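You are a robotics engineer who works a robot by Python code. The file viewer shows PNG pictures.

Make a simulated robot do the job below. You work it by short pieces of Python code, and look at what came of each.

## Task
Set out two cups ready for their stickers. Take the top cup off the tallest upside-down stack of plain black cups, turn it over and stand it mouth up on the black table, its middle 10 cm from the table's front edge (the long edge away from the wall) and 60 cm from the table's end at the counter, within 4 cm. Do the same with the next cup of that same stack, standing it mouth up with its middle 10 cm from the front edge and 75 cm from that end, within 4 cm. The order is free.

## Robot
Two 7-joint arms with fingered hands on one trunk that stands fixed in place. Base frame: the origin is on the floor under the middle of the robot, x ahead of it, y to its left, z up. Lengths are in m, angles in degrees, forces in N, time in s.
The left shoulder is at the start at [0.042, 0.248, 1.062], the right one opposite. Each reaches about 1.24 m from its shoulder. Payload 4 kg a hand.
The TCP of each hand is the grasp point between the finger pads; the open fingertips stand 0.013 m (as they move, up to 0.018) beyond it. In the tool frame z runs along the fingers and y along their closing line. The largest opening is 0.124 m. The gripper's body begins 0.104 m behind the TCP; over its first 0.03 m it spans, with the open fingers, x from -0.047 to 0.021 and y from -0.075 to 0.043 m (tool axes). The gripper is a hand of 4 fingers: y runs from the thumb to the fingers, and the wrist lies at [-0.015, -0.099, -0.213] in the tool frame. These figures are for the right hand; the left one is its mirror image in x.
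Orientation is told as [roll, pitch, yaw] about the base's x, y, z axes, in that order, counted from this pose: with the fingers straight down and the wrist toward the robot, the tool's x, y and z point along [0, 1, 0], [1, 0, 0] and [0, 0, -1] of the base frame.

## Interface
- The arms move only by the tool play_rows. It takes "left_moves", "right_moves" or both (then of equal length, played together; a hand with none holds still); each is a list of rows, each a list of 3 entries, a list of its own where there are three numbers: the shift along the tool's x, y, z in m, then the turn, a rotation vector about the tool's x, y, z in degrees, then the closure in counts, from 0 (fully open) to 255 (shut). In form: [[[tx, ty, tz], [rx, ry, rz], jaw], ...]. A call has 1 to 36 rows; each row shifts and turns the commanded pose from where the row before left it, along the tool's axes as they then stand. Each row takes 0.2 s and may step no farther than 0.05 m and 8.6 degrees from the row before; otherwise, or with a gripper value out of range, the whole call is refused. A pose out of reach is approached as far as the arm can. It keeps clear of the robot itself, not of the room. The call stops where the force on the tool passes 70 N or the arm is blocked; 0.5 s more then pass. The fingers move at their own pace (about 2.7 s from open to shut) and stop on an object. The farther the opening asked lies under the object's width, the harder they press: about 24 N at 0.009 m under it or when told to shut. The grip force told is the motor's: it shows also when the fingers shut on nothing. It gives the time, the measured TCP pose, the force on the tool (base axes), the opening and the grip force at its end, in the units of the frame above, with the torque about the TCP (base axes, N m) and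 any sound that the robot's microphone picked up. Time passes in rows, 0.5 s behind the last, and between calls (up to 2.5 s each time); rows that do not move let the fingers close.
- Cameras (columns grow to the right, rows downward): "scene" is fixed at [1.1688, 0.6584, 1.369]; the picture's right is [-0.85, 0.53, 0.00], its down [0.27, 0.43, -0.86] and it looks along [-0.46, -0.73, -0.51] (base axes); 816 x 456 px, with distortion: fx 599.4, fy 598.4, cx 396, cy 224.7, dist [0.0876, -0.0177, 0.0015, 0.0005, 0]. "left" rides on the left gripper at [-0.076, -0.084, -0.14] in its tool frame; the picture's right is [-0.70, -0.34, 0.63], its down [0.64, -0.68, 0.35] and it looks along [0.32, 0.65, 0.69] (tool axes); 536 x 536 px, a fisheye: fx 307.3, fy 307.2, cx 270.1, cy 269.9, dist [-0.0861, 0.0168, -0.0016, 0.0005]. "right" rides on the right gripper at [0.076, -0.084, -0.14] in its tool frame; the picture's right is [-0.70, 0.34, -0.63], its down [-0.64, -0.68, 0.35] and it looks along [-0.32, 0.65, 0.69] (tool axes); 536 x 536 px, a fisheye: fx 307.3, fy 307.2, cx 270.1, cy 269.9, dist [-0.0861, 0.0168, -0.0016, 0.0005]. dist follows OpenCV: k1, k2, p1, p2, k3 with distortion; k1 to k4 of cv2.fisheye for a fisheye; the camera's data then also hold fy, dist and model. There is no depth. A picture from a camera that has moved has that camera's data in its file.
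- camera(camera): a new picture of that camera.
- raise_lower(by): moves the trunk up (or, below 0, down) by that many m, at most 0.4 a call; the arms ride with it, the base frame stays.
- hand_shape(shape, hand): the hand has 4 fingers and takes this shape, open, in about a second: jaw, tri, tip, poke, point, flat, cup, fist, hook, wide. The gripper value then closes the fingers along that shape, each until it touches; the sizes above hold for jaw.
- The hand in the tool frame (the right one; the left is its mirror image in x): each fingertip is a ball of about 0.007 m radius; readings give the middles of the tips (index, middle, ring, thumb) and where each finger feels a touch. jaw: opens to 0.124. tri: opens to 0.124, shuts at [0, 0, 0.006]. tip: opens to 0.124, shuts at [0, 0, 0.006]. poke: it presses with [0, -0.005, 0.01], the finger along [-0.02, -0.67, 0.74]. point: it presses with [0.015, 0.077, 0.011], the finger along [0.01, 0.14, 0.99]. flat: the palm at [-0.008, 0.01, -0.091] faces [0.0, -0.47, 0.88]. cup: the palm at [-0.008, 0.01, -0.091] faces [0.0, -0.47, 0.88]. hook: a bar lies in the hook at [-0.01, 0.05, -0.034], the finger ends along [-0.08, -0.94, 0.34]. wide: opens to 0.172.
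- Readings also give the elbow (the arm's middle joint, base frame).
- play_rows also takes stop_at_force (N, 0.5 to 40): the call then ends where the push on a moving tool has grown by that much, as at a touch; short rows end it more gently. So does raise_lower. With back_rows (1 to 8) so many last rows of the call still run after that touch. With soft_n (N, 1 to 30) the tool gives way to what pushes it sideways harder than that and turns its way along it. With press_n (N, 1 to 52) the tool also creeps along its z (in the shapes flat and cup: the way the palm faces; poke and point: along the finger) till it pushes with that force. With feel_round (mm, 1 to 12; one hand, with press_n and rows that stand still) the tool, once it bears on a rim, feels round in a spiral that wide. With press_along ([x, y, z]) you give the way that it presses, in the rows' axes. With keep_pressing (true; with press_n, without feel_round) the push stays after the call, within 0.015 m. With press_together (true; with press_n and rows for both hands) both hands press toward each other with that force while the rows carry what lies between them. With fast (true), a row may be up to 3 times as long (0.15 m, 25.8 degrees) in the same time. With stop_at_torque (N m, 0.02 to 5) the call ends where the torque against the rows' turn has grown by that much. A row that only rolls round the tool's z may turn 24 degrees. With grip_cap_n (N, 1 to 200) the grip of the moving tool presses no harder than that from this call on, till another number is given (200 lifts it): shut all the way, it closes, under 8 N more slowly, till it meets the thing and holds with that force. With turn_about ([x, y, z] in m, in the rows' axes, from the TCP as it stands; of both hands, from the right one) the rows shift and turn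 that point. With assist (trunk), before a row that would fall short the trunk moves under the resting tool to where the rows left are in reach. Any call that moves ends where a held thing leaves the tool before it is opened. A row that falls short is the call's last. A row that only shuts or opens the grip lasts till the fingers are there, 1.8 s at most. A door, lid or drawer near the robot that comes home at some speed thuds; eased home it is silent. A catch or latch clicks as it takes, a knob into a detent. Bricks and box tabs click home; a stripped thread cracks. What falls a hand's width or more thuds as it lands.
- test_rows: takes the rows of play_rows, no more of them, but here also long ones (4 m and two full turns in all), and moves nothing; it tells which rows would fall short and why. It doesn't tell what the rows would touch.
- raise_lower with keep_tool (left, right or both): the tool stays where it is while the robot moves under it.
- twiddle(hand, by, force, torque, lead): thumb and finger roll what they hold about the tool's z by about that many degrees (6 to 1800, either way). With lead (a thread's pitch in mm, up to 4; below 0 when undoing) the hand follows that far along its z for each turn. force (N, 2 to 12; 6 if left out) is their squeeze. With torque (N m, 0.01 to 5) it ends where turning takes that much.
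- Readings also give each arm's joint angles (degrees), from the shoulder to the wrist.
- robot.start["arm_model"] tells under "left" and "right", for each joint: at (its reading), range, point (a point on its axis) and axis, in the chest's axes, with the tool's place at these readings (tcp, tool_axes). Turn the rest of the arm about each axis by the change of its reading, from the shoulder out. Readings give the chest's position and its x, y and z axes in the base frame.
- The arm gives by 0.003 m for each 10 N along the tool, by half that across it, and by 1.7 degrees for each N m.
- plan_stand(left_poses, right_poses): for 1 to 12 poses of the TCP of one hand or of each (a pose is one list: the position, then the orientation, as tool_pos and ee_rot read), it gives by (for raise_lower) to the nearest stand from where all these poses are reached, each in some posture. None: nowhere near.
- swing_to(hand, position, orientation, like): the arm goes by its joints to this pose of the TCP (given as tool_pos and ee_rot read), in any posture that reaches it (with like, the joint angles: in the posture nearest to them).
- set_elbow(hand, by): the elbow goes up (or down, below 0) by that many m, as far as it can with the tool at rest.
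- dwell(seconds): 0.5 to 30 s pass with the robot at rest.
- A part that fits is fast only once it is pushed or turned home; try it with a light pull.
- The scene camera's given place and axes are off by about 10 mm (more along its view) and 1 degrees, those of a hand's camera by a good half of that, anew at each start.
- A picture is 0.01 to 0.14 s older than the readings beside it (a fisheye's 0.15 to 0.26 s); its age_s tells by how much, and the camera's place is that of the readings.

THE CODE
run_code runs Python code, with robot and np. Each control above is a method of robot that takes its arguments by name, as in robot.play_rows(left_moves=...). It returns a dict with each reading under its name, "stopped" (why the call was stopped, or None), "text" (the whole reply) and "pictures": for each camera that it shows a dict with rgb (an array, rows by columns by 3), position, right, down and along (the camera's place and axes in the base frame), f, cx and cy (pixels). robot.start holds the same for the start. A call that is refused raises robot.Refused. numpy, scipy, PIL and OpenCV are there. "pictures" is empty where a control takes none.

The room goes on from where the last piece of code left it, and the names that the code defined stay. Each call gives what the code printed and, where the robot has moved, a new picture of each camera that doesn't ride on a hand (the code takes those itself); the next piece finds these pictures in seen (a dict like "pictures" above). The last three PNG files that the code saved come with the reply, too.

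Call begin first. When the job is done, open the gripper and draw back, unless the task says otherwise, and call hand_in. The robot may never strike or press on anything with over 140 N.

Request:
begin()

```text
The code runs in /workdir/runs/start0.
time: 0.0
left_tool_pos: [0.7917, 0.3841, 1.0902]
left_ee_rot: [-0.1, 0.0, -0.1]
left_ft_force: [-0.7, 0.6, -0.1]
left_ft_torque: [-0.01, 0.02, 0.03]
left_gripper_width: 0.1238
left_gripper_force: 0.0
left_shape: jaw
left_fingertips: [[-0.0076, 0.0691, 0.0051], [0.0082, 0.0694, 0.0047], [0.0253, 0.0701, -0.0002], [-0.0001, -0.0692, 0.0014]]
left_joint angles: [77.9, 42.1, -26.8, 99.0, 51.7, -108.0, 27.2]
left_elbow: [0.4228, 0.5863, 0.95]
right_tool_pos: [0.5784, -0.2549, 1.0721]
right_ee_rot: [0.0, 0.1, 0.0]
right_ft_force: [-0.4, 0.6, -0.7]
right_ft_torque: [-0.03, -0.03, 0.0]
right_gripper_width: 0.1237
right_gripper_force: 0.1
right_shape: jaw
right_fingertips: [[0.0079, 0.0689, 0.005], [-0.0091, 0.0684, 0.0047], [-0.0263, 0.0694, -0.0003], [0.0012, -0.0694, 0.0004]]
right_joint angles: [80.8, 49.4, -34.8, 130.2, 68.1, -115.5, 59.0]
right_elbow: [0.3864, -0.6314, 0.9833]
trunk travel left (down, up): [-0.225, 0.253]
chest position: [0.0082, 0.0004, 1.0654]
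chest axes: [[0.9874, 0.0, -0.1584], [0.0, 1.0, -0.0002], [0.1584, 0.0002, 0.9874]]
at 0 s; pictures: scene
```

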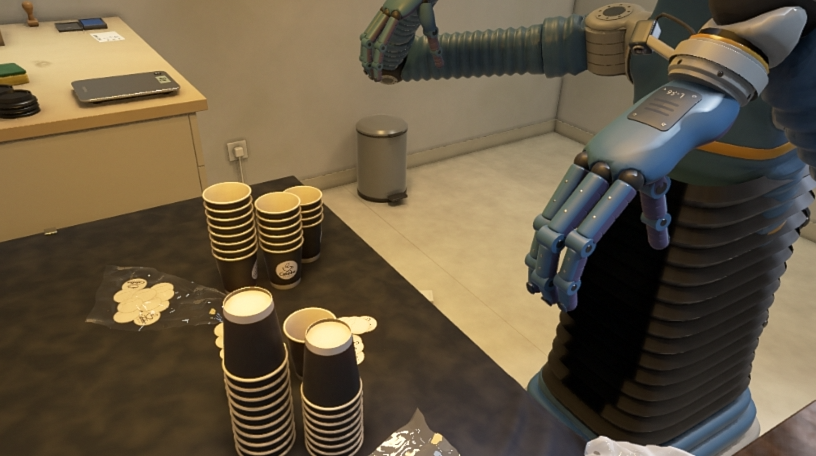

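```python
from PIL import Image
import json
print(robot.start.keys())
print({k:v for k,v in robot.start.items() if k not in('pictures','text')})
def save(p,name,scale=1):
    im=Image.fromarray(p['rgb'].astype(np.uint8))
    if scale!=1: im=im.resize((int(im.width*scale),int(im.height*scale)),Image.LANCZOS)
    im.save(name)
P={}
for c in ['left','right','scene']:
    r=robot.camera(camera=c)
    p=r['pictures'][c]; P[c]=p
    print({k:v for k,v in p.items() if k!='rgb'})
    save(p,c+'.png',2)
```

```text
dict_keys(['stopped', 'text', 'time', 'left_tool_pos', 'left_ee_rot', 'left_ft_force', 'left_ft_torque', 'left_gripper_width', 'left_gripper_force', 'left_shape', 'left_fingertips', 'left_joint angles', 'left_elbow', 'right_tool_pos', 'right_ee_rot', 'right_ft_force', 'right_ft_torque', 'right_gripper_width', 'right_gripper_force', 'right_shape', 'right_fingertips', 'right_joint angles', 'right_elbow', 'trunk travel left (down, up)', 'chest position', 'chest axes', 'pictures', 'arm_model'])
{'stopped': None, 'time': 0.0, 'left_tool_pos': [0.7917, 0.3841, 1.0902], 'left_ee_rot': [-0.1, 0.0, -0.1], 'left_ft_force': [-0.7, 0.6, -0.1], 'left_ft_torque': [-0.01, 0.02, 0.03], 'left_gripper_width': 0.1238, 'left_gripper_force': 0.0, 'left_shape': 'jaw', 'left_fingertips': [[-0.0076, 0.0691, 0.0051], [0.0082, 0.0694, 0.0047], [0.0253, 0.0701, -0.0002], [-0.0001, -0.0692, 0.0014]], 'left_joint angles': [77.9, 42.1, -26.8, 99.0, 51.7, -108.0, 27.2], 'left_elbow': [0.4228, 0.5863, 0.95], 'right_tool_pos': [0.5784, -0.2549, 1.0721], 'right_ee_rot': [0.0, 0.1, 0.0], 'right_ft_force': [-0.4, 0.6, -0.7], 'right_ft_torque': [-0.03, -0.03, 0.0], 'right_gripper_width': 0.1237, 'right_gripper_force': 0.1, 'right_shape': 'jaw', 'right_fingertips': [[0.0079, 0.0689, 0.005], [-0.0091, 0.0684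, 0.0047], [-0.0263, 0.0694, -0.0003], [0.0012, -0.0694, 0.0004]], 'right_joint angles': [80.8, 49.4, -34.8, 130.2, 68.1, -115.5, 59.0], 'right_elbow': [0.3864, -0.6314, 0.9833], 'trunk travel left (down, up)': [-0.225, 0.253], 'chest position': [0.0082, 0.0004, 1.0654], 'chest axes': [[0.9874, 0.0, -0.1584], [0.0, 1.0, -0.0002], [0.1584, 0.0002, 0.9874]], 'arm_model': {'left': {'at': [77.89, 42.11, -26.78, 98.96, 51.69, -108.03, 27.24], 'range': [[-66.0, 170.0], [-23.0, 147.0], [-147.0, 147.0], [2.0, 144.0], [-164.0, 164.0], [-115.0, 115.0], [-172.0, 172.0]], 'point': [[0.0339, 0.1626, 0.0014], [0.0339, 0.2479, 0.0014], [0.1472, 0.3525, -0.0223], [0.429, 0.5843, -0.0478], [0.5132, 0.5399, 0.0782], [0.6304, 0.398, 0.3478], [0.6703, 0.398, 0.3098]], 'axis': [[0.0, -1.0, -0.0002], [0.2045, -0.0002, 0.9789], [-0.7262, -0.6706, 0.1516], [0.4939, -0.6622, -0.5635], [-0.3593, 0.4347, -0.8258], [-0.3151, -0.8894, -0.3311], [-0.724, -0.0003, 0.6898]], 'slides': [False, False, False, False, False, False, False], 'tcp': [0.763, 0.383, 0.1536], 'tool_axes': [[-0.0008, 1.0, -0.0003], [0.9866, 0.0008, 0.1631], [0.1631, -0.0002, -0.9866]]}, 'right': {'at': [80.81, 49.39, -34.8, 130.2, 68.13, -115.53, 59.02], 'range': [[-66.0, 170.0], [-23.0, 147.0], [-147.0, 147.0], [2.0, 144.0], [-164.0, 164.0], [-115.0, 115.0], [-172.0, 172.0]], 'point': [[0.0339, -0.1629, 0.0013], [0.0339, -0.2482, 0.0013], [0.1343, -0.3667, -0.0144], [0.3887, -0.6294, -0.0238], [0.4211, -0.523, 0.0883], [0.4239, -0.2705, 0.295], [0.4637, -0.2705, 0.2571]], 'axis': [[0.0, -1.0, -0.0002], [-0.1543, 0.0002, -0.988], [0.6432, -0.7591, -0.1006], [-0.5277, -0.5346, 0.6601], [0.0086, 0.7736, 0.6336], [0.5916, -0.5147, 0.6205], [0.7237, -0.0001, -0.6901]], 'slides': [False, False, False, False, False, False, False], 'tcp':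 [0.5563, -0.2555, 0.1008], 'tool_axes': [[0.0, 1.0, -0.0001], [0.9867, 0.0, 0.1626], [0.1626, -0.0001, -0.9867]]}}}
{'position': array([0.7078, 0.307 , 1.2309]), 'right': array([-0.337 , -0.6965, -0.6335]), 'down': array([-0.6829,  0.644 , -0.3448]), 'along': array([ 0.6482,  0.3165, -0.6926]), 'f': 307.3, 'cx': 270.1, 'cy': 269.9, 'fy': 307.2, 'dist': array([-0.0861,  0.0168, -0.0016,  0.0005]), 'model': 'fisheye', 'age_s': 0.169}
{'position': array([ 0.4942, -0.1801,  1.2129]), 'right': array([ 0.3373, -0.6961,  0.6338]), 'down': array([-0.6819, -0.6448, -0.3454]), 'along': array([ 0.649 , -0.3156, -0.6922]), 'f': 307.3, 'cx': 270.1, 'cy': 269.9, 'fy': 307.2, 'dist': array([-0.0861,  0.0168, -0.0016,  0.0005]), 'model': 'fisheye', 'age_s': 0.256}
{'position': array([1.1688, 0.6584, 1.369 ]), 'right': array([-0.8482,  0.5296,  0.    ]), 'down': array([ 0.27  ,  0.4324, -0.8603]), 'along': array([-0.4556, -0.7297, -0.5098]), 'f': 599.4, 'cx': 396.0, 'cy': 224.7, 'fy': 598.4, 'dist': array([ 0.0876, -0.0177,  0.0015,  0.0005,  0.    ]), 'model': 'radial', 'age_s': 0.103}
at 0 s; pictures: left.png, right.png, scene.png
```

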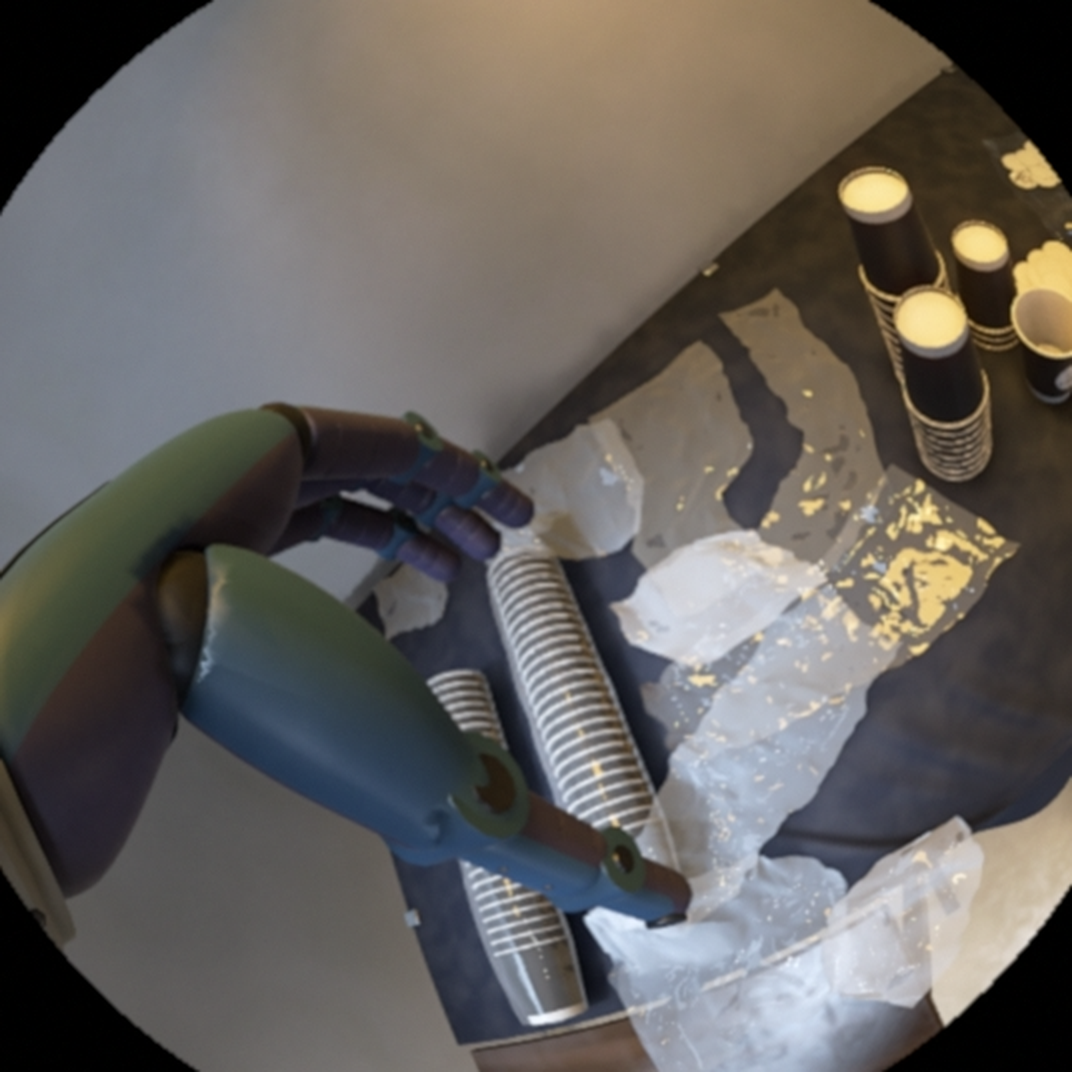

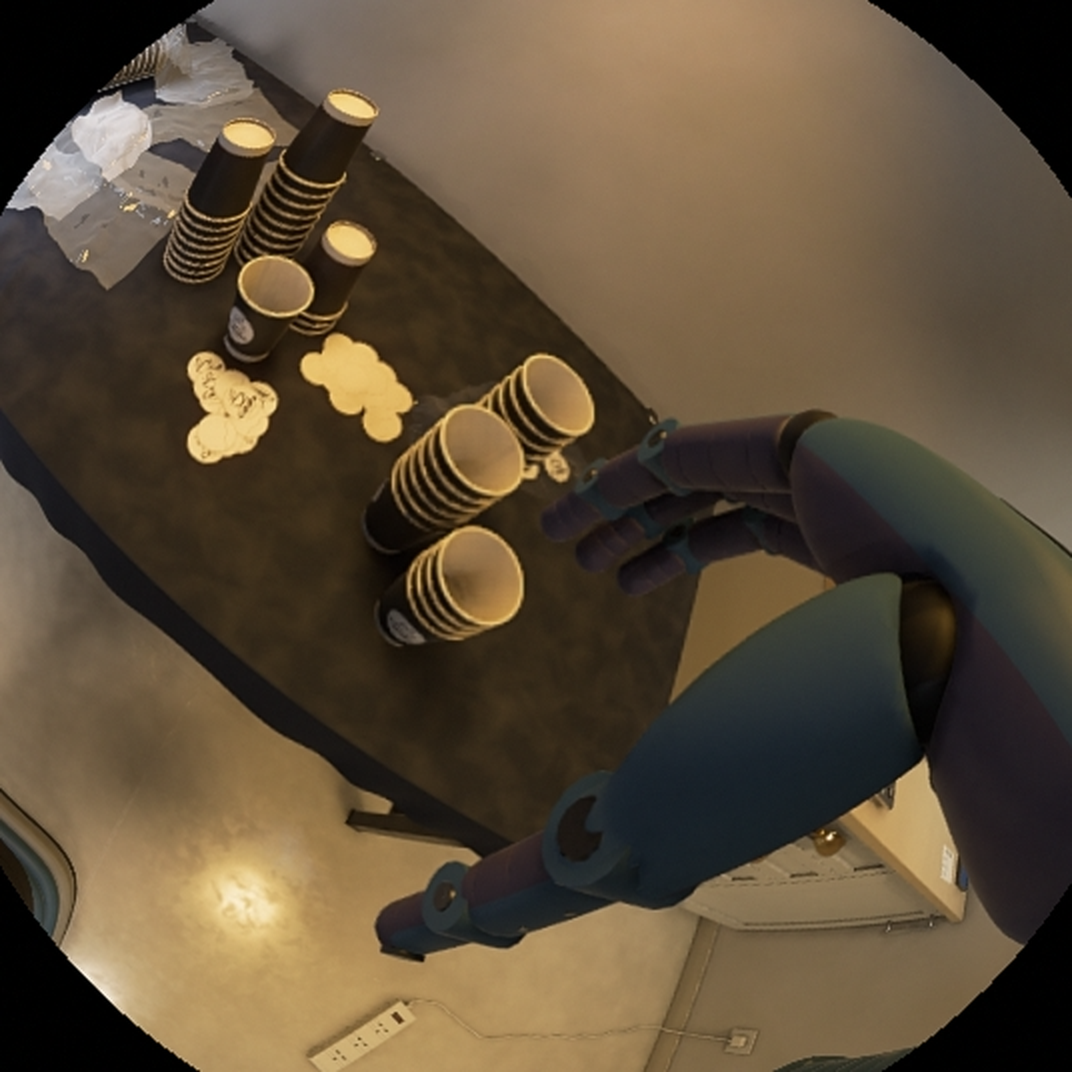

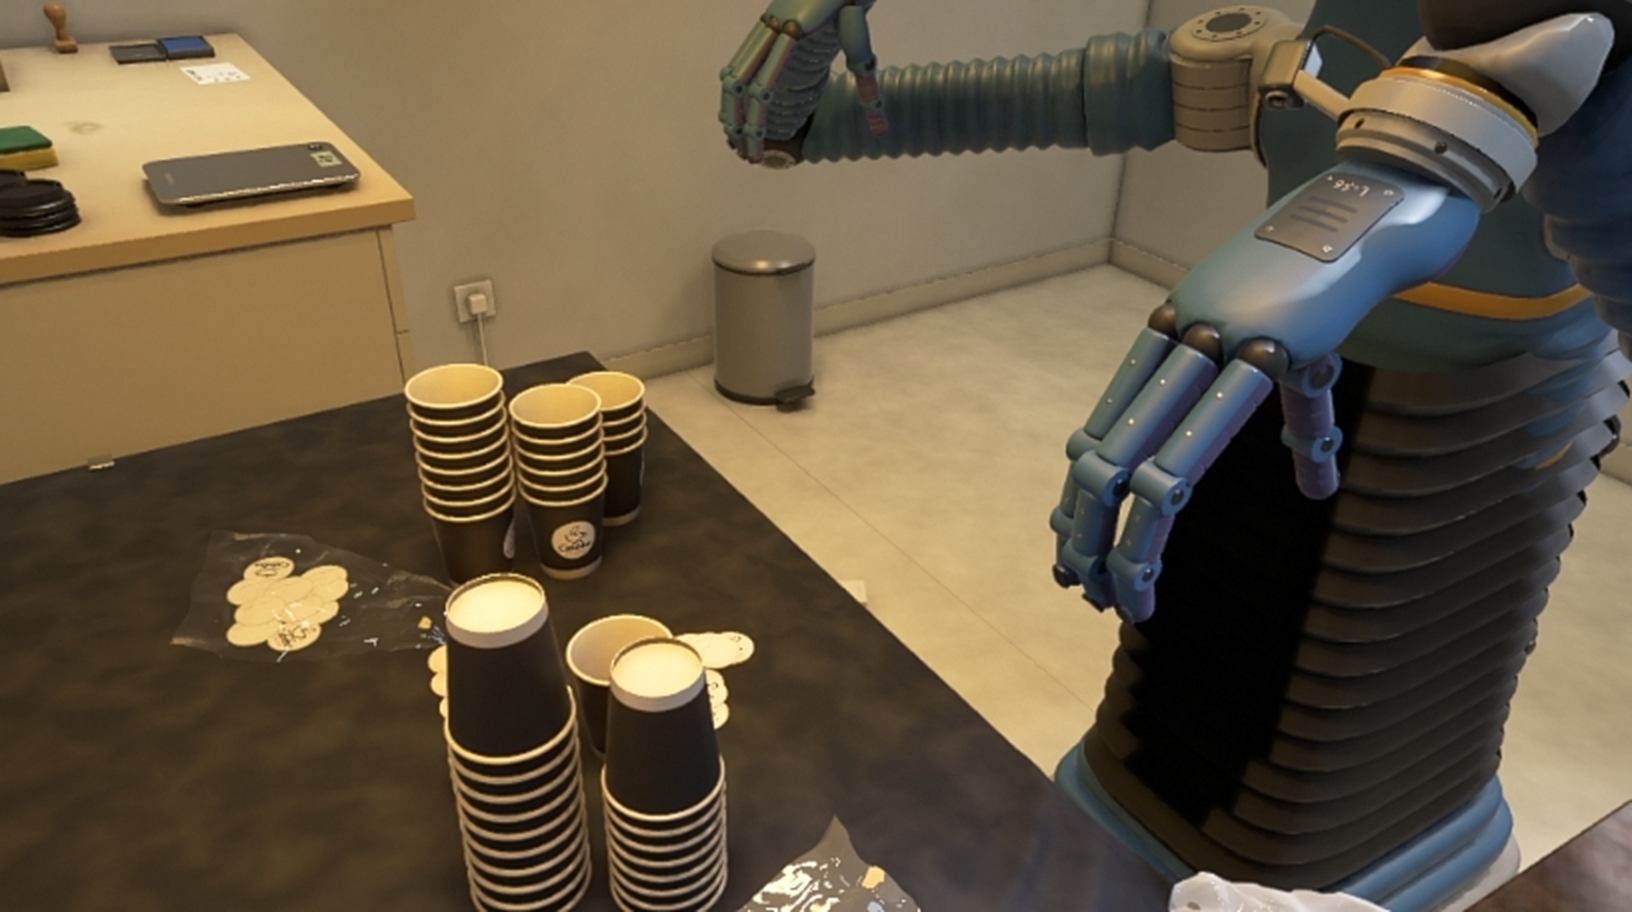

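```python
import cv2
from scipy.spatial.transform import Rotation as Rot
def K(p): return np.array([[p['f'],0,p['cx']],[0,p.get('fy',p['f']),p['cy']],[0,0,1.]])
def Rc(p): return np.array([p['right'],p['down'],p['along']],float).T
def ray(p,uv):
    uv=np.array(uv,float).reshape(-1,1,2)
    if p['model']=='fisheye':
        x=(uv[:,0,0]-p['cx'])/p['f']; y=(uv[:,0,1]-p['cy'])/p['fy']
        td=np.hypot(x,y); th=td.copy(); k=p['dist']
        for i in range(30):
            f=th*(1+k[0]*th**2+k[1]*th**4+k[2]*th**6+k[3]*th**8)-td
            df=1+3*k[0]*th**2+5*k[1]*th**4+7*k[2]*th**6+9*k[3]*th**8
            th-=f/df
        s=np.sin(th)/np.maximum(td,1e-9)
        d=np.stack([x*s,y*s,np.cos(th)],1)
    else:
        n=cv2.undistortPoints(uv,K(p),np.array(p['dist'],float))[:,0]
        d=np.c_[n,np.ones(len(n))]
    d=d@Rc(p).T
    d/=np.linalg.norm(d,axis=1,keepdims=True)
    return d[0] if len(d)==1 else d
def proj(p,X):
    X=np.array(X,float).reshape(-1,3)
    c=(X-p['position'])@np.linalg.inv(Rc(p)).T
    if p['model']=='fisheye':
        r=np.hypot(c[:,0],c[:,1]); th=np.arctan2(r,c[:,2]); k=p['dist']
        td=th*(1+k[0]*th**2+k[1]*th**4+k[2]*th**6+k[3]*th**8)
        uv=np.stack([p['cx']+p['f']*td*c[:,0]/np.maximum(r,1e-9),p['cy']+p['fy']*td*c[:,1]/np.maximum(r,1e-9)],1)
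    else:
        uv=cv2.projectPoints(c,np.zeros(3),np.zeros(3),K(p),np.array(p['dist'],float))[0][:,0]
    return uv[0] if len(uv)==1 else uv
def tri(obs):
    A=np.zeros((3,3));b=np.zeros(3)
    for p,uv in obs:
        d=ray(p,uv);M=np.eye(3)-np.outer(d,d);A+=M;b+=M@p['position']
    X=np.linalg.solve(A,b)
    return X,[np.round(proj(p,X)-uv,1) for p,uv in obs]
def onz(p,uv,z):
    d=ray(p,uv); return p['position']+d*(z-p['position'][2])/d[2]
def h(*a): return (np.array(a)+0.5)/2-0.5
L,R,S=P['left'],P['right'],P['scene']
np.set_printoptions(precision=4,suppress=True)
print('A',tri([(L,h(874,191)),(R,h(351,105)),(S,h(496,602))]))
print('B',tri([(L,h(930,316)),(R,h(248,134)),(S,h(657,667))]))
print('C',tri([(L,h(980,242)),(R,h(349,240))]))
print('cup',tri([(L,h(1050,322)),(R,h(275,286)),(S,h(620,650))]))
print('st1',tri([(R,h(554,394)),(S,h(453,386))]))
print('st2',tri([(R,h(481,450)),(S,h(555,405))]))
print('st3',tri([(R,h(480,577)),(S,h(606,390))]))
print('clip',tri([(L,h(710,270)),(R,h(376,156))]))
print('stickers',tri([(R,h(205,447)),(S,h(733,648))]))
```

```text
A (array([1.0133, 0.0825, 0.9348]), [array([-3. ,  4.2]), array([1.8, 1.5]), array([ 1.7, -6.3])])
B (array([0.9348, 0.1304, 0.8841]), [array([-3.6,  5.2]), array([2.5, 1.5]), array([ 1.7, -6.4])])
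C (array([ 0.9841, -0.0171,  0.829 ]), [array([0.9, 1.8]), array([ 1.5, -0.9])])
cup (array([ 0.9039, -0.0055,  0.7863]), [array([-3. ,  3.6]), array([2.3, 1.3]), array([ 1.6, -5. ])])
st1 (array([ 0.9321, -0.2713,  0.8936]), [array([-1.7,  0.4]), array([-1.3, -1.4])])
st2 (array([ 0.8511, -0.2539,  0.8596]), [array([-1.8,  0.4]), array([-1.3, -1.1])])
st3 (array([ 0.7766, -0.319 ,  0.8257]), [array([-2.6,  0.6]), array([-1.8, -1.4])])
clip (array([1.33  , 0.1513, 0.7215]), [array([0.5, 0.9]), array([ 0.7, -0.4])])
stickers (array([ 0.7799, -0.0585,  0.6846]), [array([ 1. , -0.2]), array([1.2, 0.4])])
at 0 s; pictures: none, as the robot has not moved
```

```python
for z in (0.68,0.70,0.72):
    print(z)
    for uv in [(590,352),(700,462),(900,645),(1050,780),(1170,885),(400,395),(200,441),(0,485)]:
        print('  S',uv,onz(S,h(*uv),z))
def topdown(p,z,x0=0.3,x1=1.5,y0=-0.9,y1=1.0,res=0.002):
    xs=np.arange(x1,x0,-res); ys=np.arange(y1,y0,-res)
    Y,X=np.meshgrid(ys,xs)
    pts=np.stack([X.ravel(),Y.ravel(),np.full(X.size,z)],1)
    uv=proj(p,pts).astype(np.float32)
    c=(pts-p['position'])@p['along']/np.linalg.norm(pts-p['position'],axis=1)
    uv[c<(0.2 if p['model']=='fisheye' else 0.7)]=-10
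    im=cv2.remap(p['rgb'].astype(np.uint8),uv[:,0].reshape(X.shape),uv[:,1].reshape(X.shape),cv2.INTER_CUBIC)
    im=(255*(im/255.)**0.7).astype(np.uint8)
    for x in np.arange(np.ceil(x0*10)/10,x1,0.1):
        r=int(round((x1-x)/res)); cv2.line(im,(0,r),(im.shape[1],r),(0,160,160),1); cv2.putText(im,'%.1f'%x,(0,r),0,0.4,(255,255,0))
    for y in np.arange(np.ceil(y0*10)/10,y1,0.1):
        c=int(round((y1-y)/res)); cv2.line(im,(c,0),(c,im.shape[0]),(0,160,160),1); cv2.putText(im,'%.1f'%y,(c,10),0,0.4,(255,255,0))
    return im
for n,p in (('L',L),('R',R),('S',S)):
    Image.fromarray(topdown(p,0.69)).save('td_%s.png'%n)
```

```text
0.68
  S (590, 352) [ 0.6441 -0.6806  0.68  ]
  S (700, 462) [ 0.6539 -0.3598  0.68  ]
  S (900, 645) [0.6516 0.009  0.68  ]
  S (1050, 780) [0.6484 0.1961 0.68  ]
  S (1170, 885) [0.6444 0.3104 0.68  ]
  S (400, 395) [ 0.8868 -0.6907  0.68  ]
  S (200, 441) [ 1.1055 -0.6969  0.68  ]
  S (0, 485) [ 1.2917 -0.706   0.68  ]
0.7
  S (590, 352) [ 0.6594 -0.6417  0.7   ]
  S (700, 462) [ 0.6689 -0.3302  0.7   ]
  S (900, 645) [0.6666 0.0279 0.7   ]
  S (1050, 780) [0.6635 0.2095 0.7   ]
  S (1170, 885) [0.6596 0.3205 0.7   ]
  S (400, 395) [ 0.895  -0.6516  0.7   ]
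  S (200, 441) [ 1.1074 -0.6576  0.7   ]
  S (0, 485) [ 1.2881 -0.6664  0.7   ]
0.72
  S (590, 352) [ 0.6746 -0.6028  0.72  ]
  S (700, 462) [ 0.6838 -0.3006  0.72  ]
  S (900, 645) [0.6816 0.0467 0.72  ]
  S (1050, 780) [0.6787 0.223  0.72  ]
  S (1170, 885) [0.6748 0.3306 0.72  ]
  S (400, 395) [ 0.9032 -0.6124  0.72  ]
  S (200, 441) [ 1.1092 -0.6183  0.72  ]
  S (0, 485) [ 1.2845 -0.6268  0.72  ]
at 0 s; pictures: td_L.png, td_R.png, td_S.png
```

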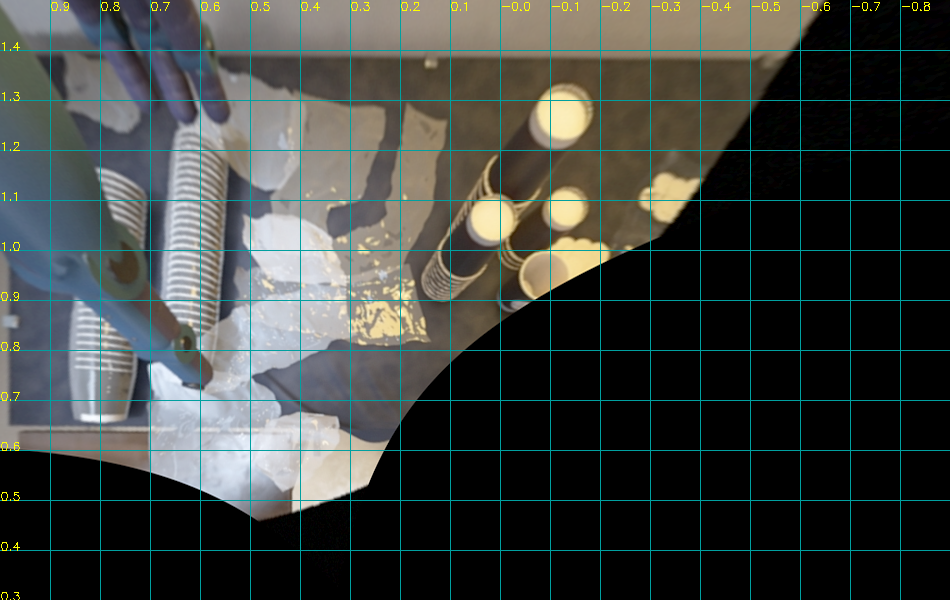

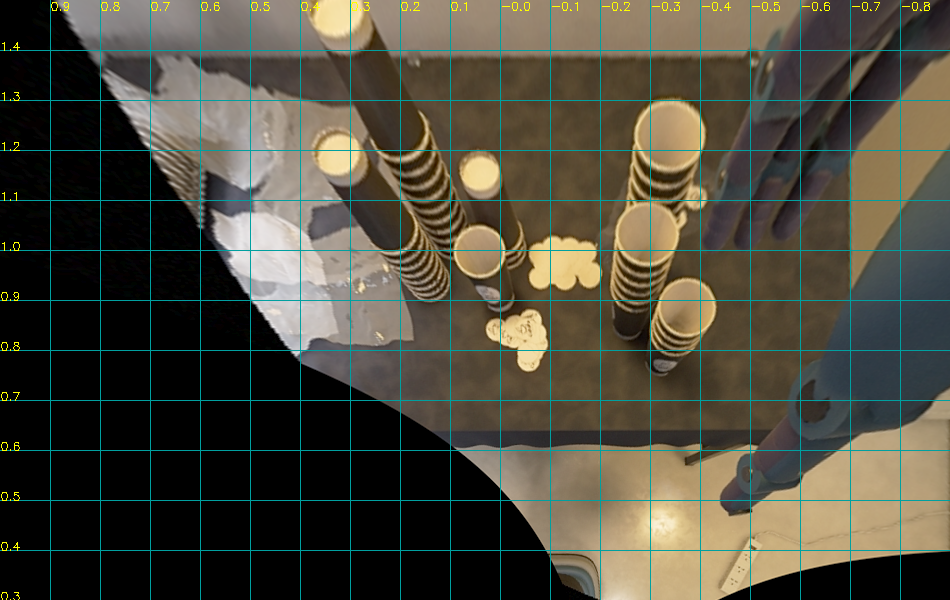

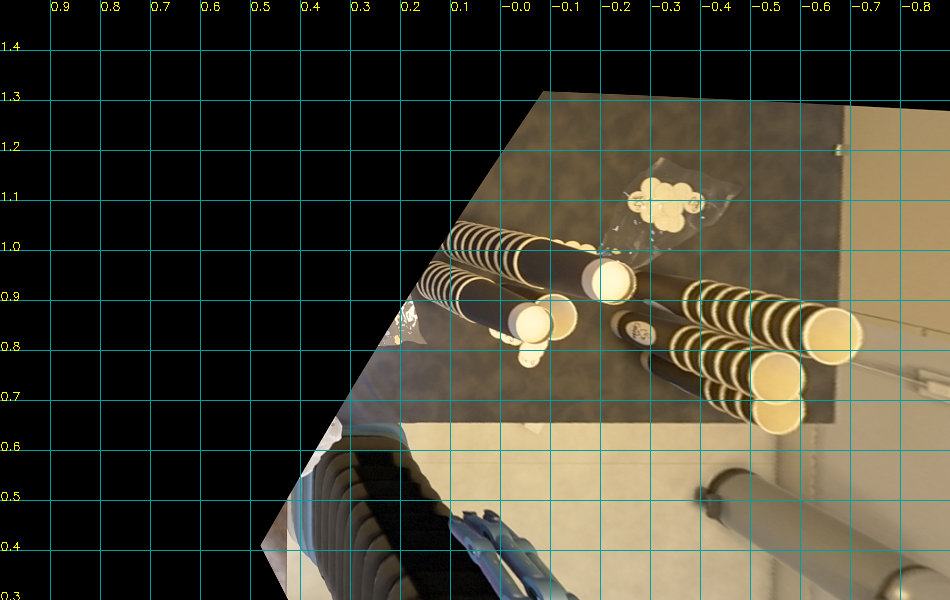

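```python
R0=np.array([[0,1,0],[1,0,0],[0,0,-1.]]).T
def rpy2R(e): return Rot.from_euler('xyz',e,degrees=True).as_matrix()@R0
def R2rpy(Rm): return Rot.from_matrix(Rm@R0.T).as_euler('xyz',degrees=True)
def Ryz(y,z):
    z=np.array(z,float);z/=np.linalg.norm(z);y=np.array(y,float);y-=z*(y@z);y/=np.linalg.norm(y)
    return np.stack([np.cross(y,z),y,z],1)
ST=dict(robot.start)
def upd(r):
    ST.update({k:v for k,v in r.items() if k not in('pictures',)}); return r
def pose(hd): return np.array(ST[hd+'_tool_pos']),rpy2R(ST[hd+'_ee_rot'])
JAW={'left':0,'right':0}
def mkrows(p0,Ra,p1,Rb,jaw,step=0.03,ang=6,n=None):
    rv=Rot.from_matrix(Ra.T@Rb).as_rotvec()
    if n is None: n=max(1,int(np.ceil(np.linalg.norm(p1-p0)/step)),int(np.ceil(np.degrees(np.linalg.norm(rv))/ang)))
    rows=[];Rm=Ra.copy();dR=Rot.from_rotvec(rv/n).as_matrix()
    for i in range(n):
        rows.append([(Rm.T@((p1-p0)/n)).tolist(),np.degrees(rv/n).tolist(),int(jaw)]);Rm=Rm@dR
    return rows
def show(hd):
    print(hd,'pos',ST[hd+'_tool_pos'],'rot',ST[hd+'_ee_rot'],'F',ST[hd+'_ft_force'],'w',ST[hd+'_gripper_width'],'gf',ST[hd+'_gripper_force'],'\n   q',ST[hd+'_joint angles'],'elb',ST[hd+'_elbow'],'stopped',ST['stopped'])
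def go(hd,p1=None,Rb=None,step=0.03,ang=6,test=False,**kw):
    p0,Ra=pose(hd)
    p1=p0 if p1 is None else np.array(p1,float); Rb=Ra if Rb is None else Rb
    rows=mkrows(p0,Ra,p1,Rb,JAW[hd],step,ang)
    if test:
        r=robot.test_rows(**{hd+'_moves':rows[:36]}); print(r['text']); return r
    for i in range(0,len(rows),36):
        r=upd(robot.play_rows(**{hd+'_moves':rows[i:i+36]},**kw))
        if r['stopped']: break
    show(hd); return r
def testpath(hd,wps):
    p0,Ra=pose(hd);rows=[]
    for p1,Rb in wps:
        p1=np.array(p1,float)
        rv=Rot.from_matrix(Ra.T@Rb).as_rotvec()
        rows.append([(Ra.T@(p1-p0)).tolist(),np.degrees(rv).tolist(),int(JAW[hd])]);p0,Ra=p1,Rb
    r=robot.test_rows(**{hd+'_moves':rows}); print(r['text']); return r
def down(yaw): return rpy2R([0,0,yaw])
for yaw in (0,-30,-60,-90,-120,30,60):
    print('left yaw',yaw); testpath('left',[([1.013,0.083,1.08],down(yaw)),([1.013,0.083,0.89],down(yaw))])
for yaw in (0,30,60,90):
    print('right yaw',yaw); testpath('right',[([1.013,0.083,1.08],down(yaw)),([1.013,0.083,0.89],down(yaw))])
```

```text
left yaw 0
every row is in reach
left fingertips at the last pose, as now bent (base frame): [[1.082, 0.075, 0.886], [1.081, 0.092, 0.886], [1.082, 0.109, 0.891], [0.944, 0.083, 0.89]]
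left yaw -30
every row is in reach
left fingertips at the last pose, as now bent (base frame): [[1.068, 0.042, 0.886], [1.077, 0.056, 0.886], [1.086, 0.071, 0.891], [0.953, 0.117, 0.89]]
left yaw -60
every row is in reach
left fingertips at the last pose, as now bent (base frame): [[1.04, 0.019, 0.886], [1.055, 0.028, 0.886], [1.07, 0.035, 0.891], [0.978, 0.143, 0.89]]
left yaw -90
left hand would fall short: row 1 (row 1: the arm is stretched; short by 0.011 m and 3.0 degrees; another posture of the arm reaches the last pose; with assist the robot looks for a place from which the rows are in reach)
left fingertips at the last pose, as now bent (base frame): [[1.005, 0.014, 0.886], [1.022, 0.014, 0.886], [1.039, 0.013, 0.891], [1.012, 0.152, 0.89]]
left yaw -120
left hand would fall short: row 1, 2 (row 1: the arm is stretched; short by 0.054 m and 18.0 degrees; no clear posture reaches the last pose from here; it does with the tool turned by [8.0, -29.0, 0.0] degrees about the base axes; with assist the robot looks for a place from which the rows are in reach)
left fingertips at the last pose, as now bent (base frame): [[0.971, 0.027, 0.886], [0.986, 0.019, 0.886], [1.0, 0.009, 0.891], [1.047, 0.143, 0.89]]
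left yaw 30
every row is in reach
left fingertips at the last pose, as now bent (base frame): [[1.076, 0.111, 0.886], [1.068, 0.125, 0.886], [1.06, 0.141, 0.891], [0.953, 0.048, 0.89]]
left yaw 60
every row is in reach
left fingertips at the last pose, as now bent (base frame): [[1.054, 0.139, 0.886], [1.039, 0.147, 0.886], [1.025, 0.157, 0.891], [0.978, 0.023, 0.89]]
right yaw 0
every row is in reach
right fingertips at the last pose, as now bent (base frame): [[1.082, 0.091, 0.887], [1.082, 0.074, 0.887], [1.083, 0.057, 0.892], [0.944, 0.083, 0.891]]
right yaw 30
every row is in reach
right fingertips at the last pose, as now bent (base frame): [[1.069, 0.124, 0.887], [1.077, 0.109, 0.887], [1.086, 0.095, 0.892], [0.953, 0.048, 0.891]]
right yaw 60
every row is in reach
right fingertips at the last pose, as now bent (base frame): [[1.04, 0.146, 0.887], [1.055, 0.138, 0.887], [1.07, 0.13, 0.892], [0.978, 0.023, 0.891]]
right yaw 90
right hand would fall short: row 1, 2 (row 1: the arm is stretched; short by 0.031 m and 5.0 degrees; the last pose is in reach with the trunk moved by -0.1 m; with assist the robot looks for a place from which the rows are in reach)
right fingertips at the last pose, as now bent (base frame): [[1.005, 0.152, 0.887], [1.022, 0.152, 0.887], [1.039, 0.153, 0.892], [1.013, 0.014, 0.891]]
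at 0 s; pictures: scene
```

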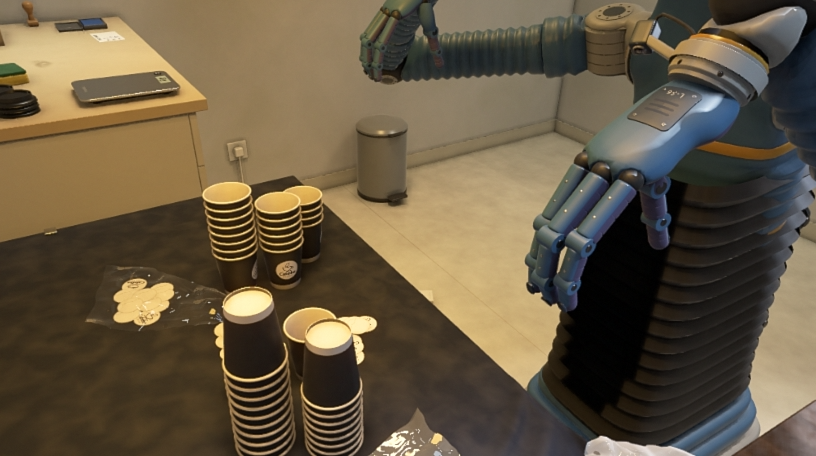

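```python
def ony(p,uv,y):
    d=ray(p,uv); return p['position']+d*(y-p['position'][1])/d[1]
print('counter corner',ony(S,h(412,200),-0.70))
V={}
def snap(name,c,scale=2,sv=True):
    r=upd(robot.camera(camera=c)); p=r['pictures'][c]
    p['cam']=c
    if c!='scene': p['tp'],p['tR']=pose(c)
    p['st']={k:v for k,v in ST.items() if k!='text'}
    V[name]=p
    if sv: save(p,name+'.png',scale)
    return p
snap('L0','left',sv=False);snap('R0','right',sv=False);snap('S0','scene',sv=False)
go('right',[0.62,-0.45,1.10],down(0))
robot.dwell(seconds=0.5); snap('R1','right')
go('right',[0.68,-0.10,1.08],down(20))
robot.dwell(seconds=0.5); snap('R2','right');snap('S2','scene',sv=False)
go('right',[0.90,0.0,1.08],down(45))
robot.dwell(seconds=0.5); snap('R3','right');snap('S3','scene',sv=False)
```

```text
counter corner [ 0.8309 -0.7     0.9114]
right pos [0.6206, -0.4503, 1.1013] rot [0.0, 0.1, 0.0] F [-0.7, -0.1, -0.2] w 0.1237 gf 0.1 
   q [85.1, 71.5, -39.8, 117.4, 77.4, -97.1, 38.4] elb [0.2309, -0.7328, 1.0409] stopped None
right pos [0.6768, -0.0998, 1.0782] rot [0.0, -0.1, 19.9] F [0.9, -0.1, 0.1] w 0.1237 gf 0.1 
   q [90.9, 36.4, -51.1, 115.6, 67.4, -100.7, 47.3] elb [0.478, -0.5332, 1.0275] stopped None
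right pos [0.901, 0.0001, 1.0807] rot [-0.2, -0.1, 44.8] F [0.3, 0.9, 0.2] w 0.1237 gf 0.0 
   q [95.7, 18.0, -54.4, 74.0, 71.9, -84.9, 4.9] elb [0.5446, -0.3781, 1.0534] stopped None
at 10 s; pictures: scene, R1.png, R2.png, R3.png
```

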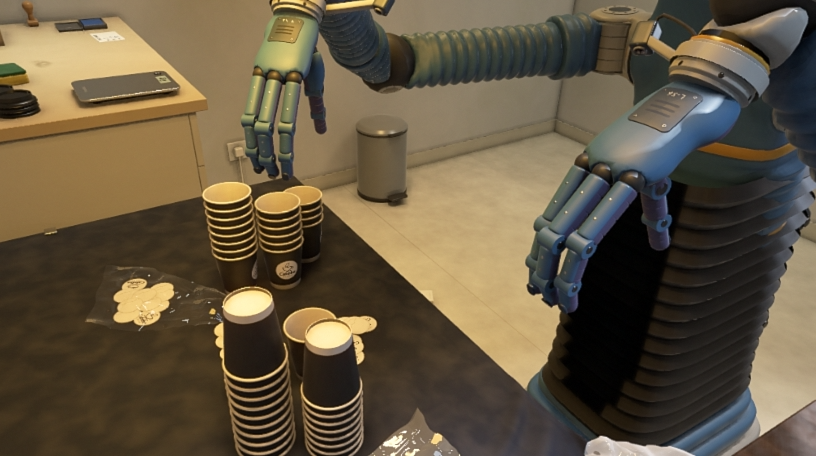

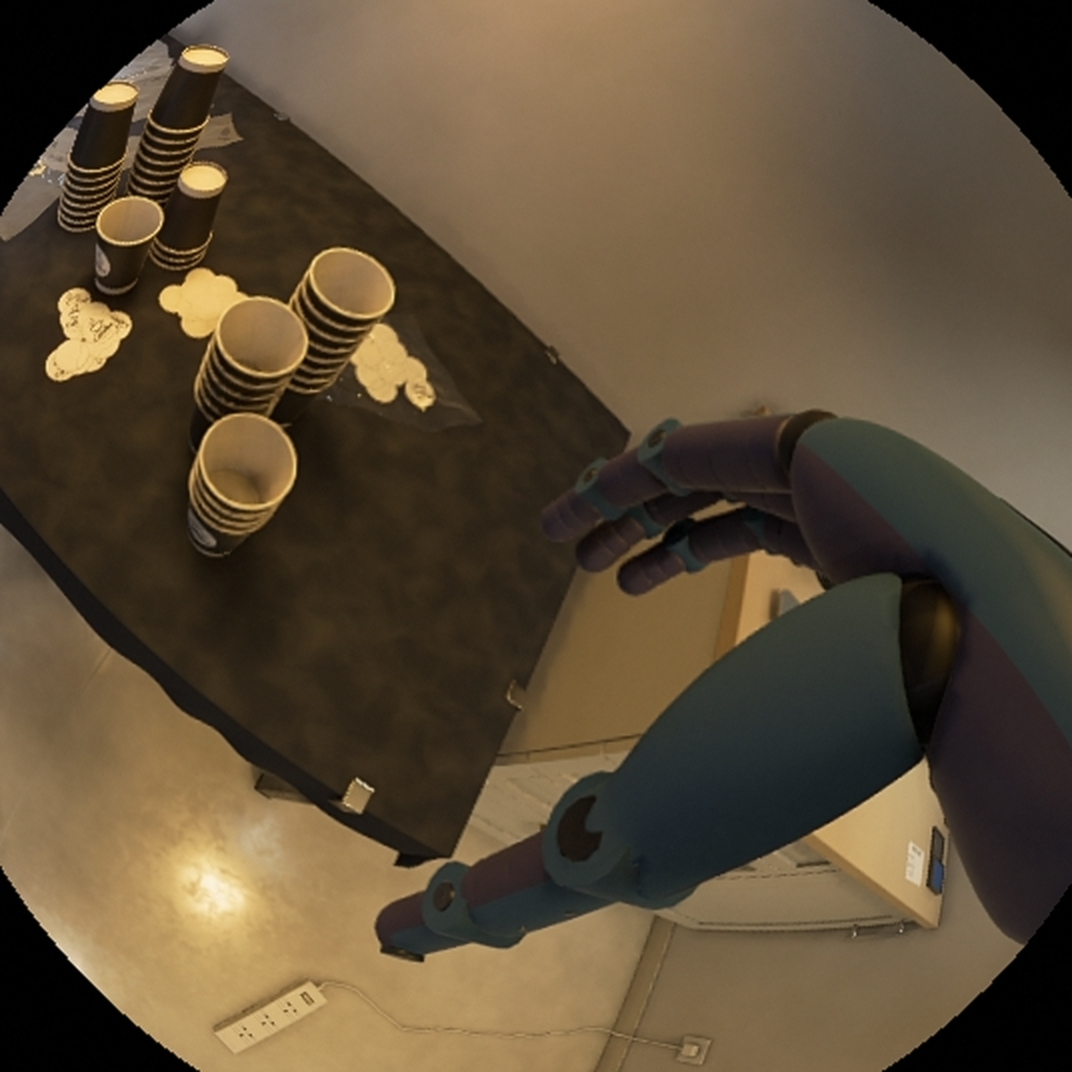

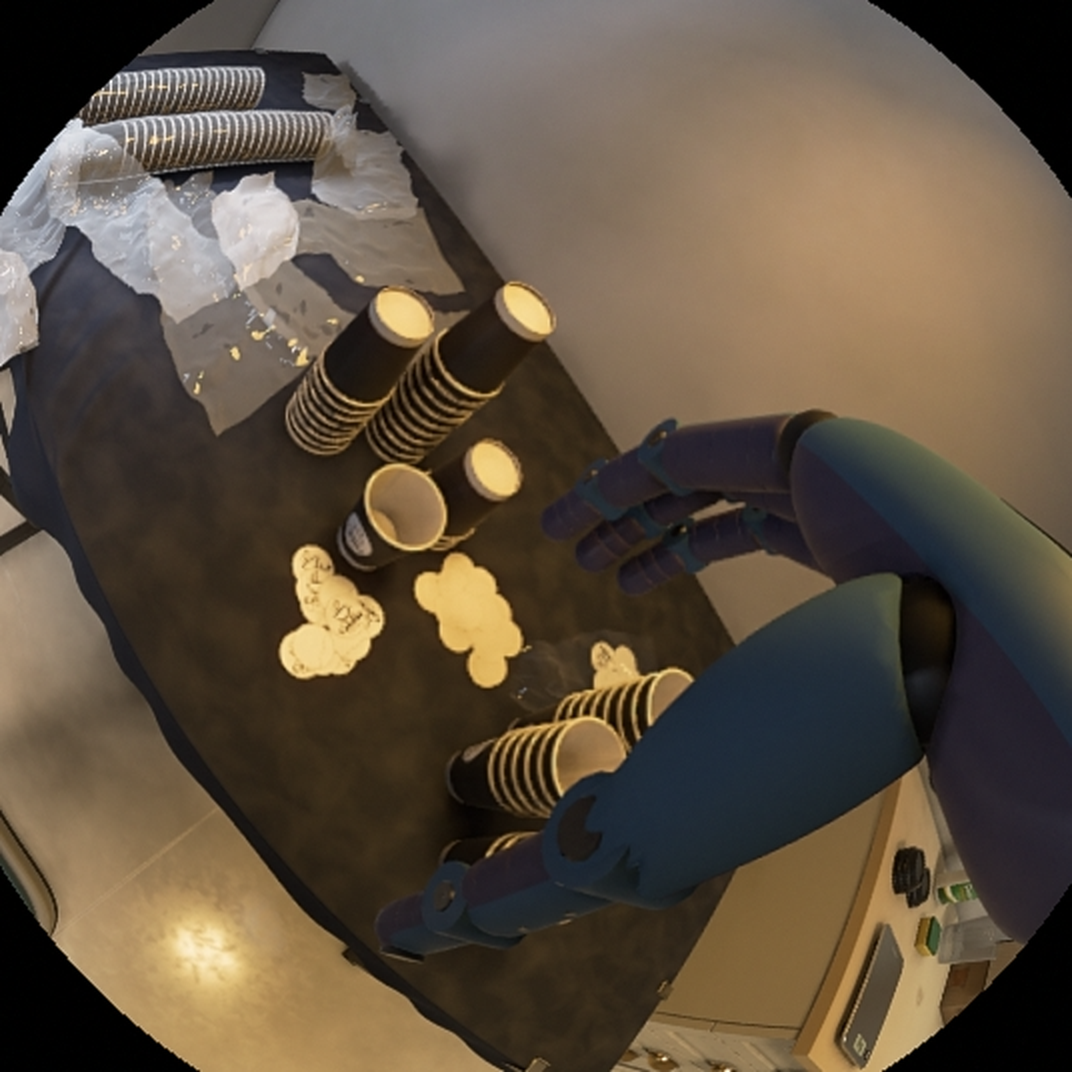

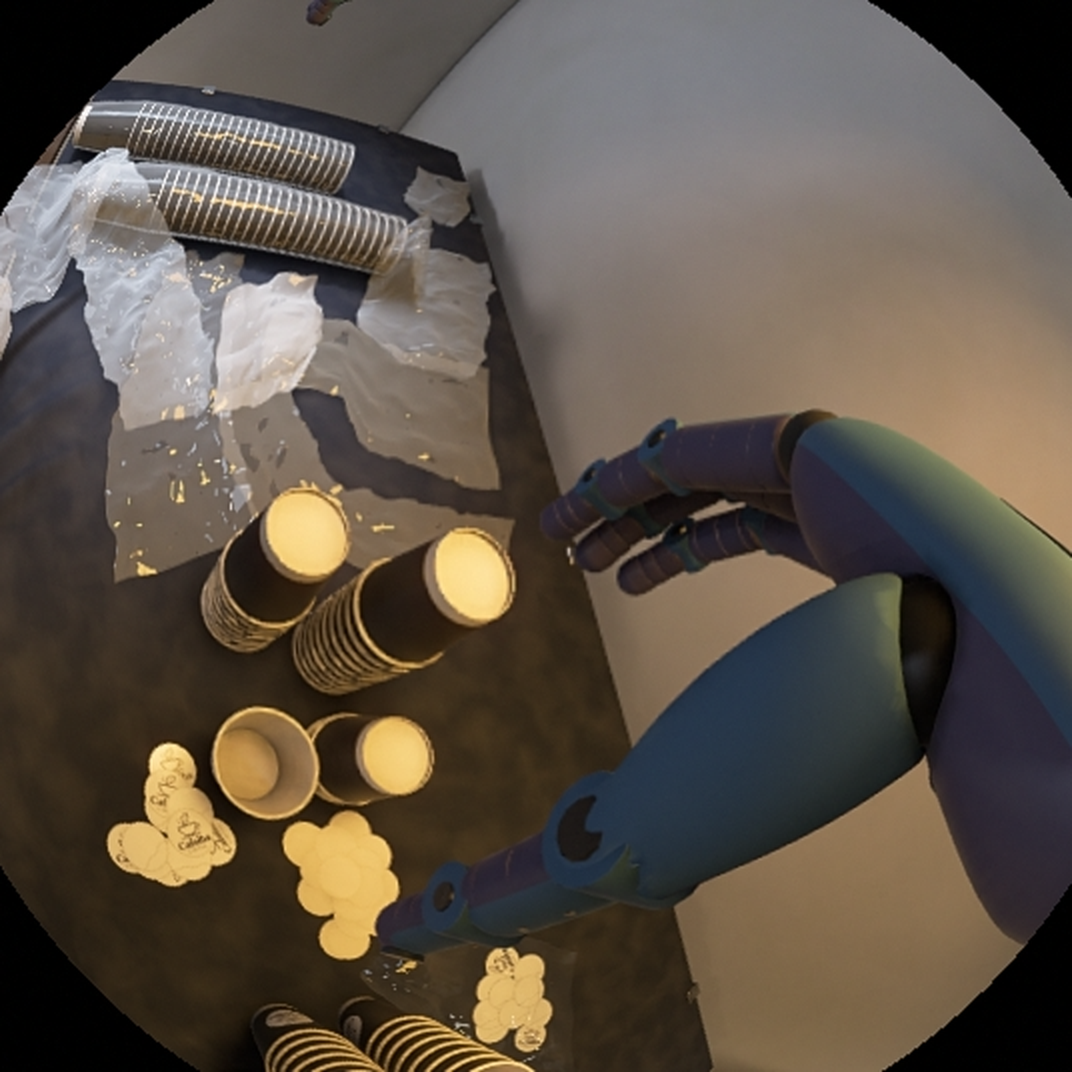

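```python
go('right',[0.70,-0.28,1.08],down(20))
go('left',[0.72,0.20,1.05],down(-45))
robot.dwell(seconds=0.5); snap('L1','left');snap('S4','scene',sv=False)
go('left',[0.72,0.05,1.0],down(-70))
robot.dwell(seconds=0.5); snap('L2','left');snap('S5','scene')
```

```text
right pos [0.7008, -0.2803, 1.084] rot [-0.2, 0.0, 20.4] F [-0.2, -0.1, 0.0] w 0.1237 gf 0.1 
   q [87.0, 52.1, -44.7, 112.2, 74.5, -95.1, 30.8] elb [0.3811, -0.6427, 1.018] stopped None
left pos [0.7192, 0.1988, 1.052] rot [0.0, 0.3, -45.3] F [-0.2, 0.0, -0.8] w 0.1238 gf 0.0 
   q [76.4, 37.8, -32.8, 108.3, 75.1, -99.1, 9.2] elb [0.4423, 0.5501, 0.9293] stopped None
left pos [0.7205, 0.0516, 0.9984] rot [0.5, -0.3, -69.9] F [0.3, 0.7, 0.3] w 0.1238 gf 0.0 
   q [75.5, 25.9, -38.9, 104.0, 78.6, -95.1, -6.1] elb [0.4933, 0.4544, 0.9017] stopped None
at 19 s; pictures: scene, L1.png, L2.png, S5.png
```

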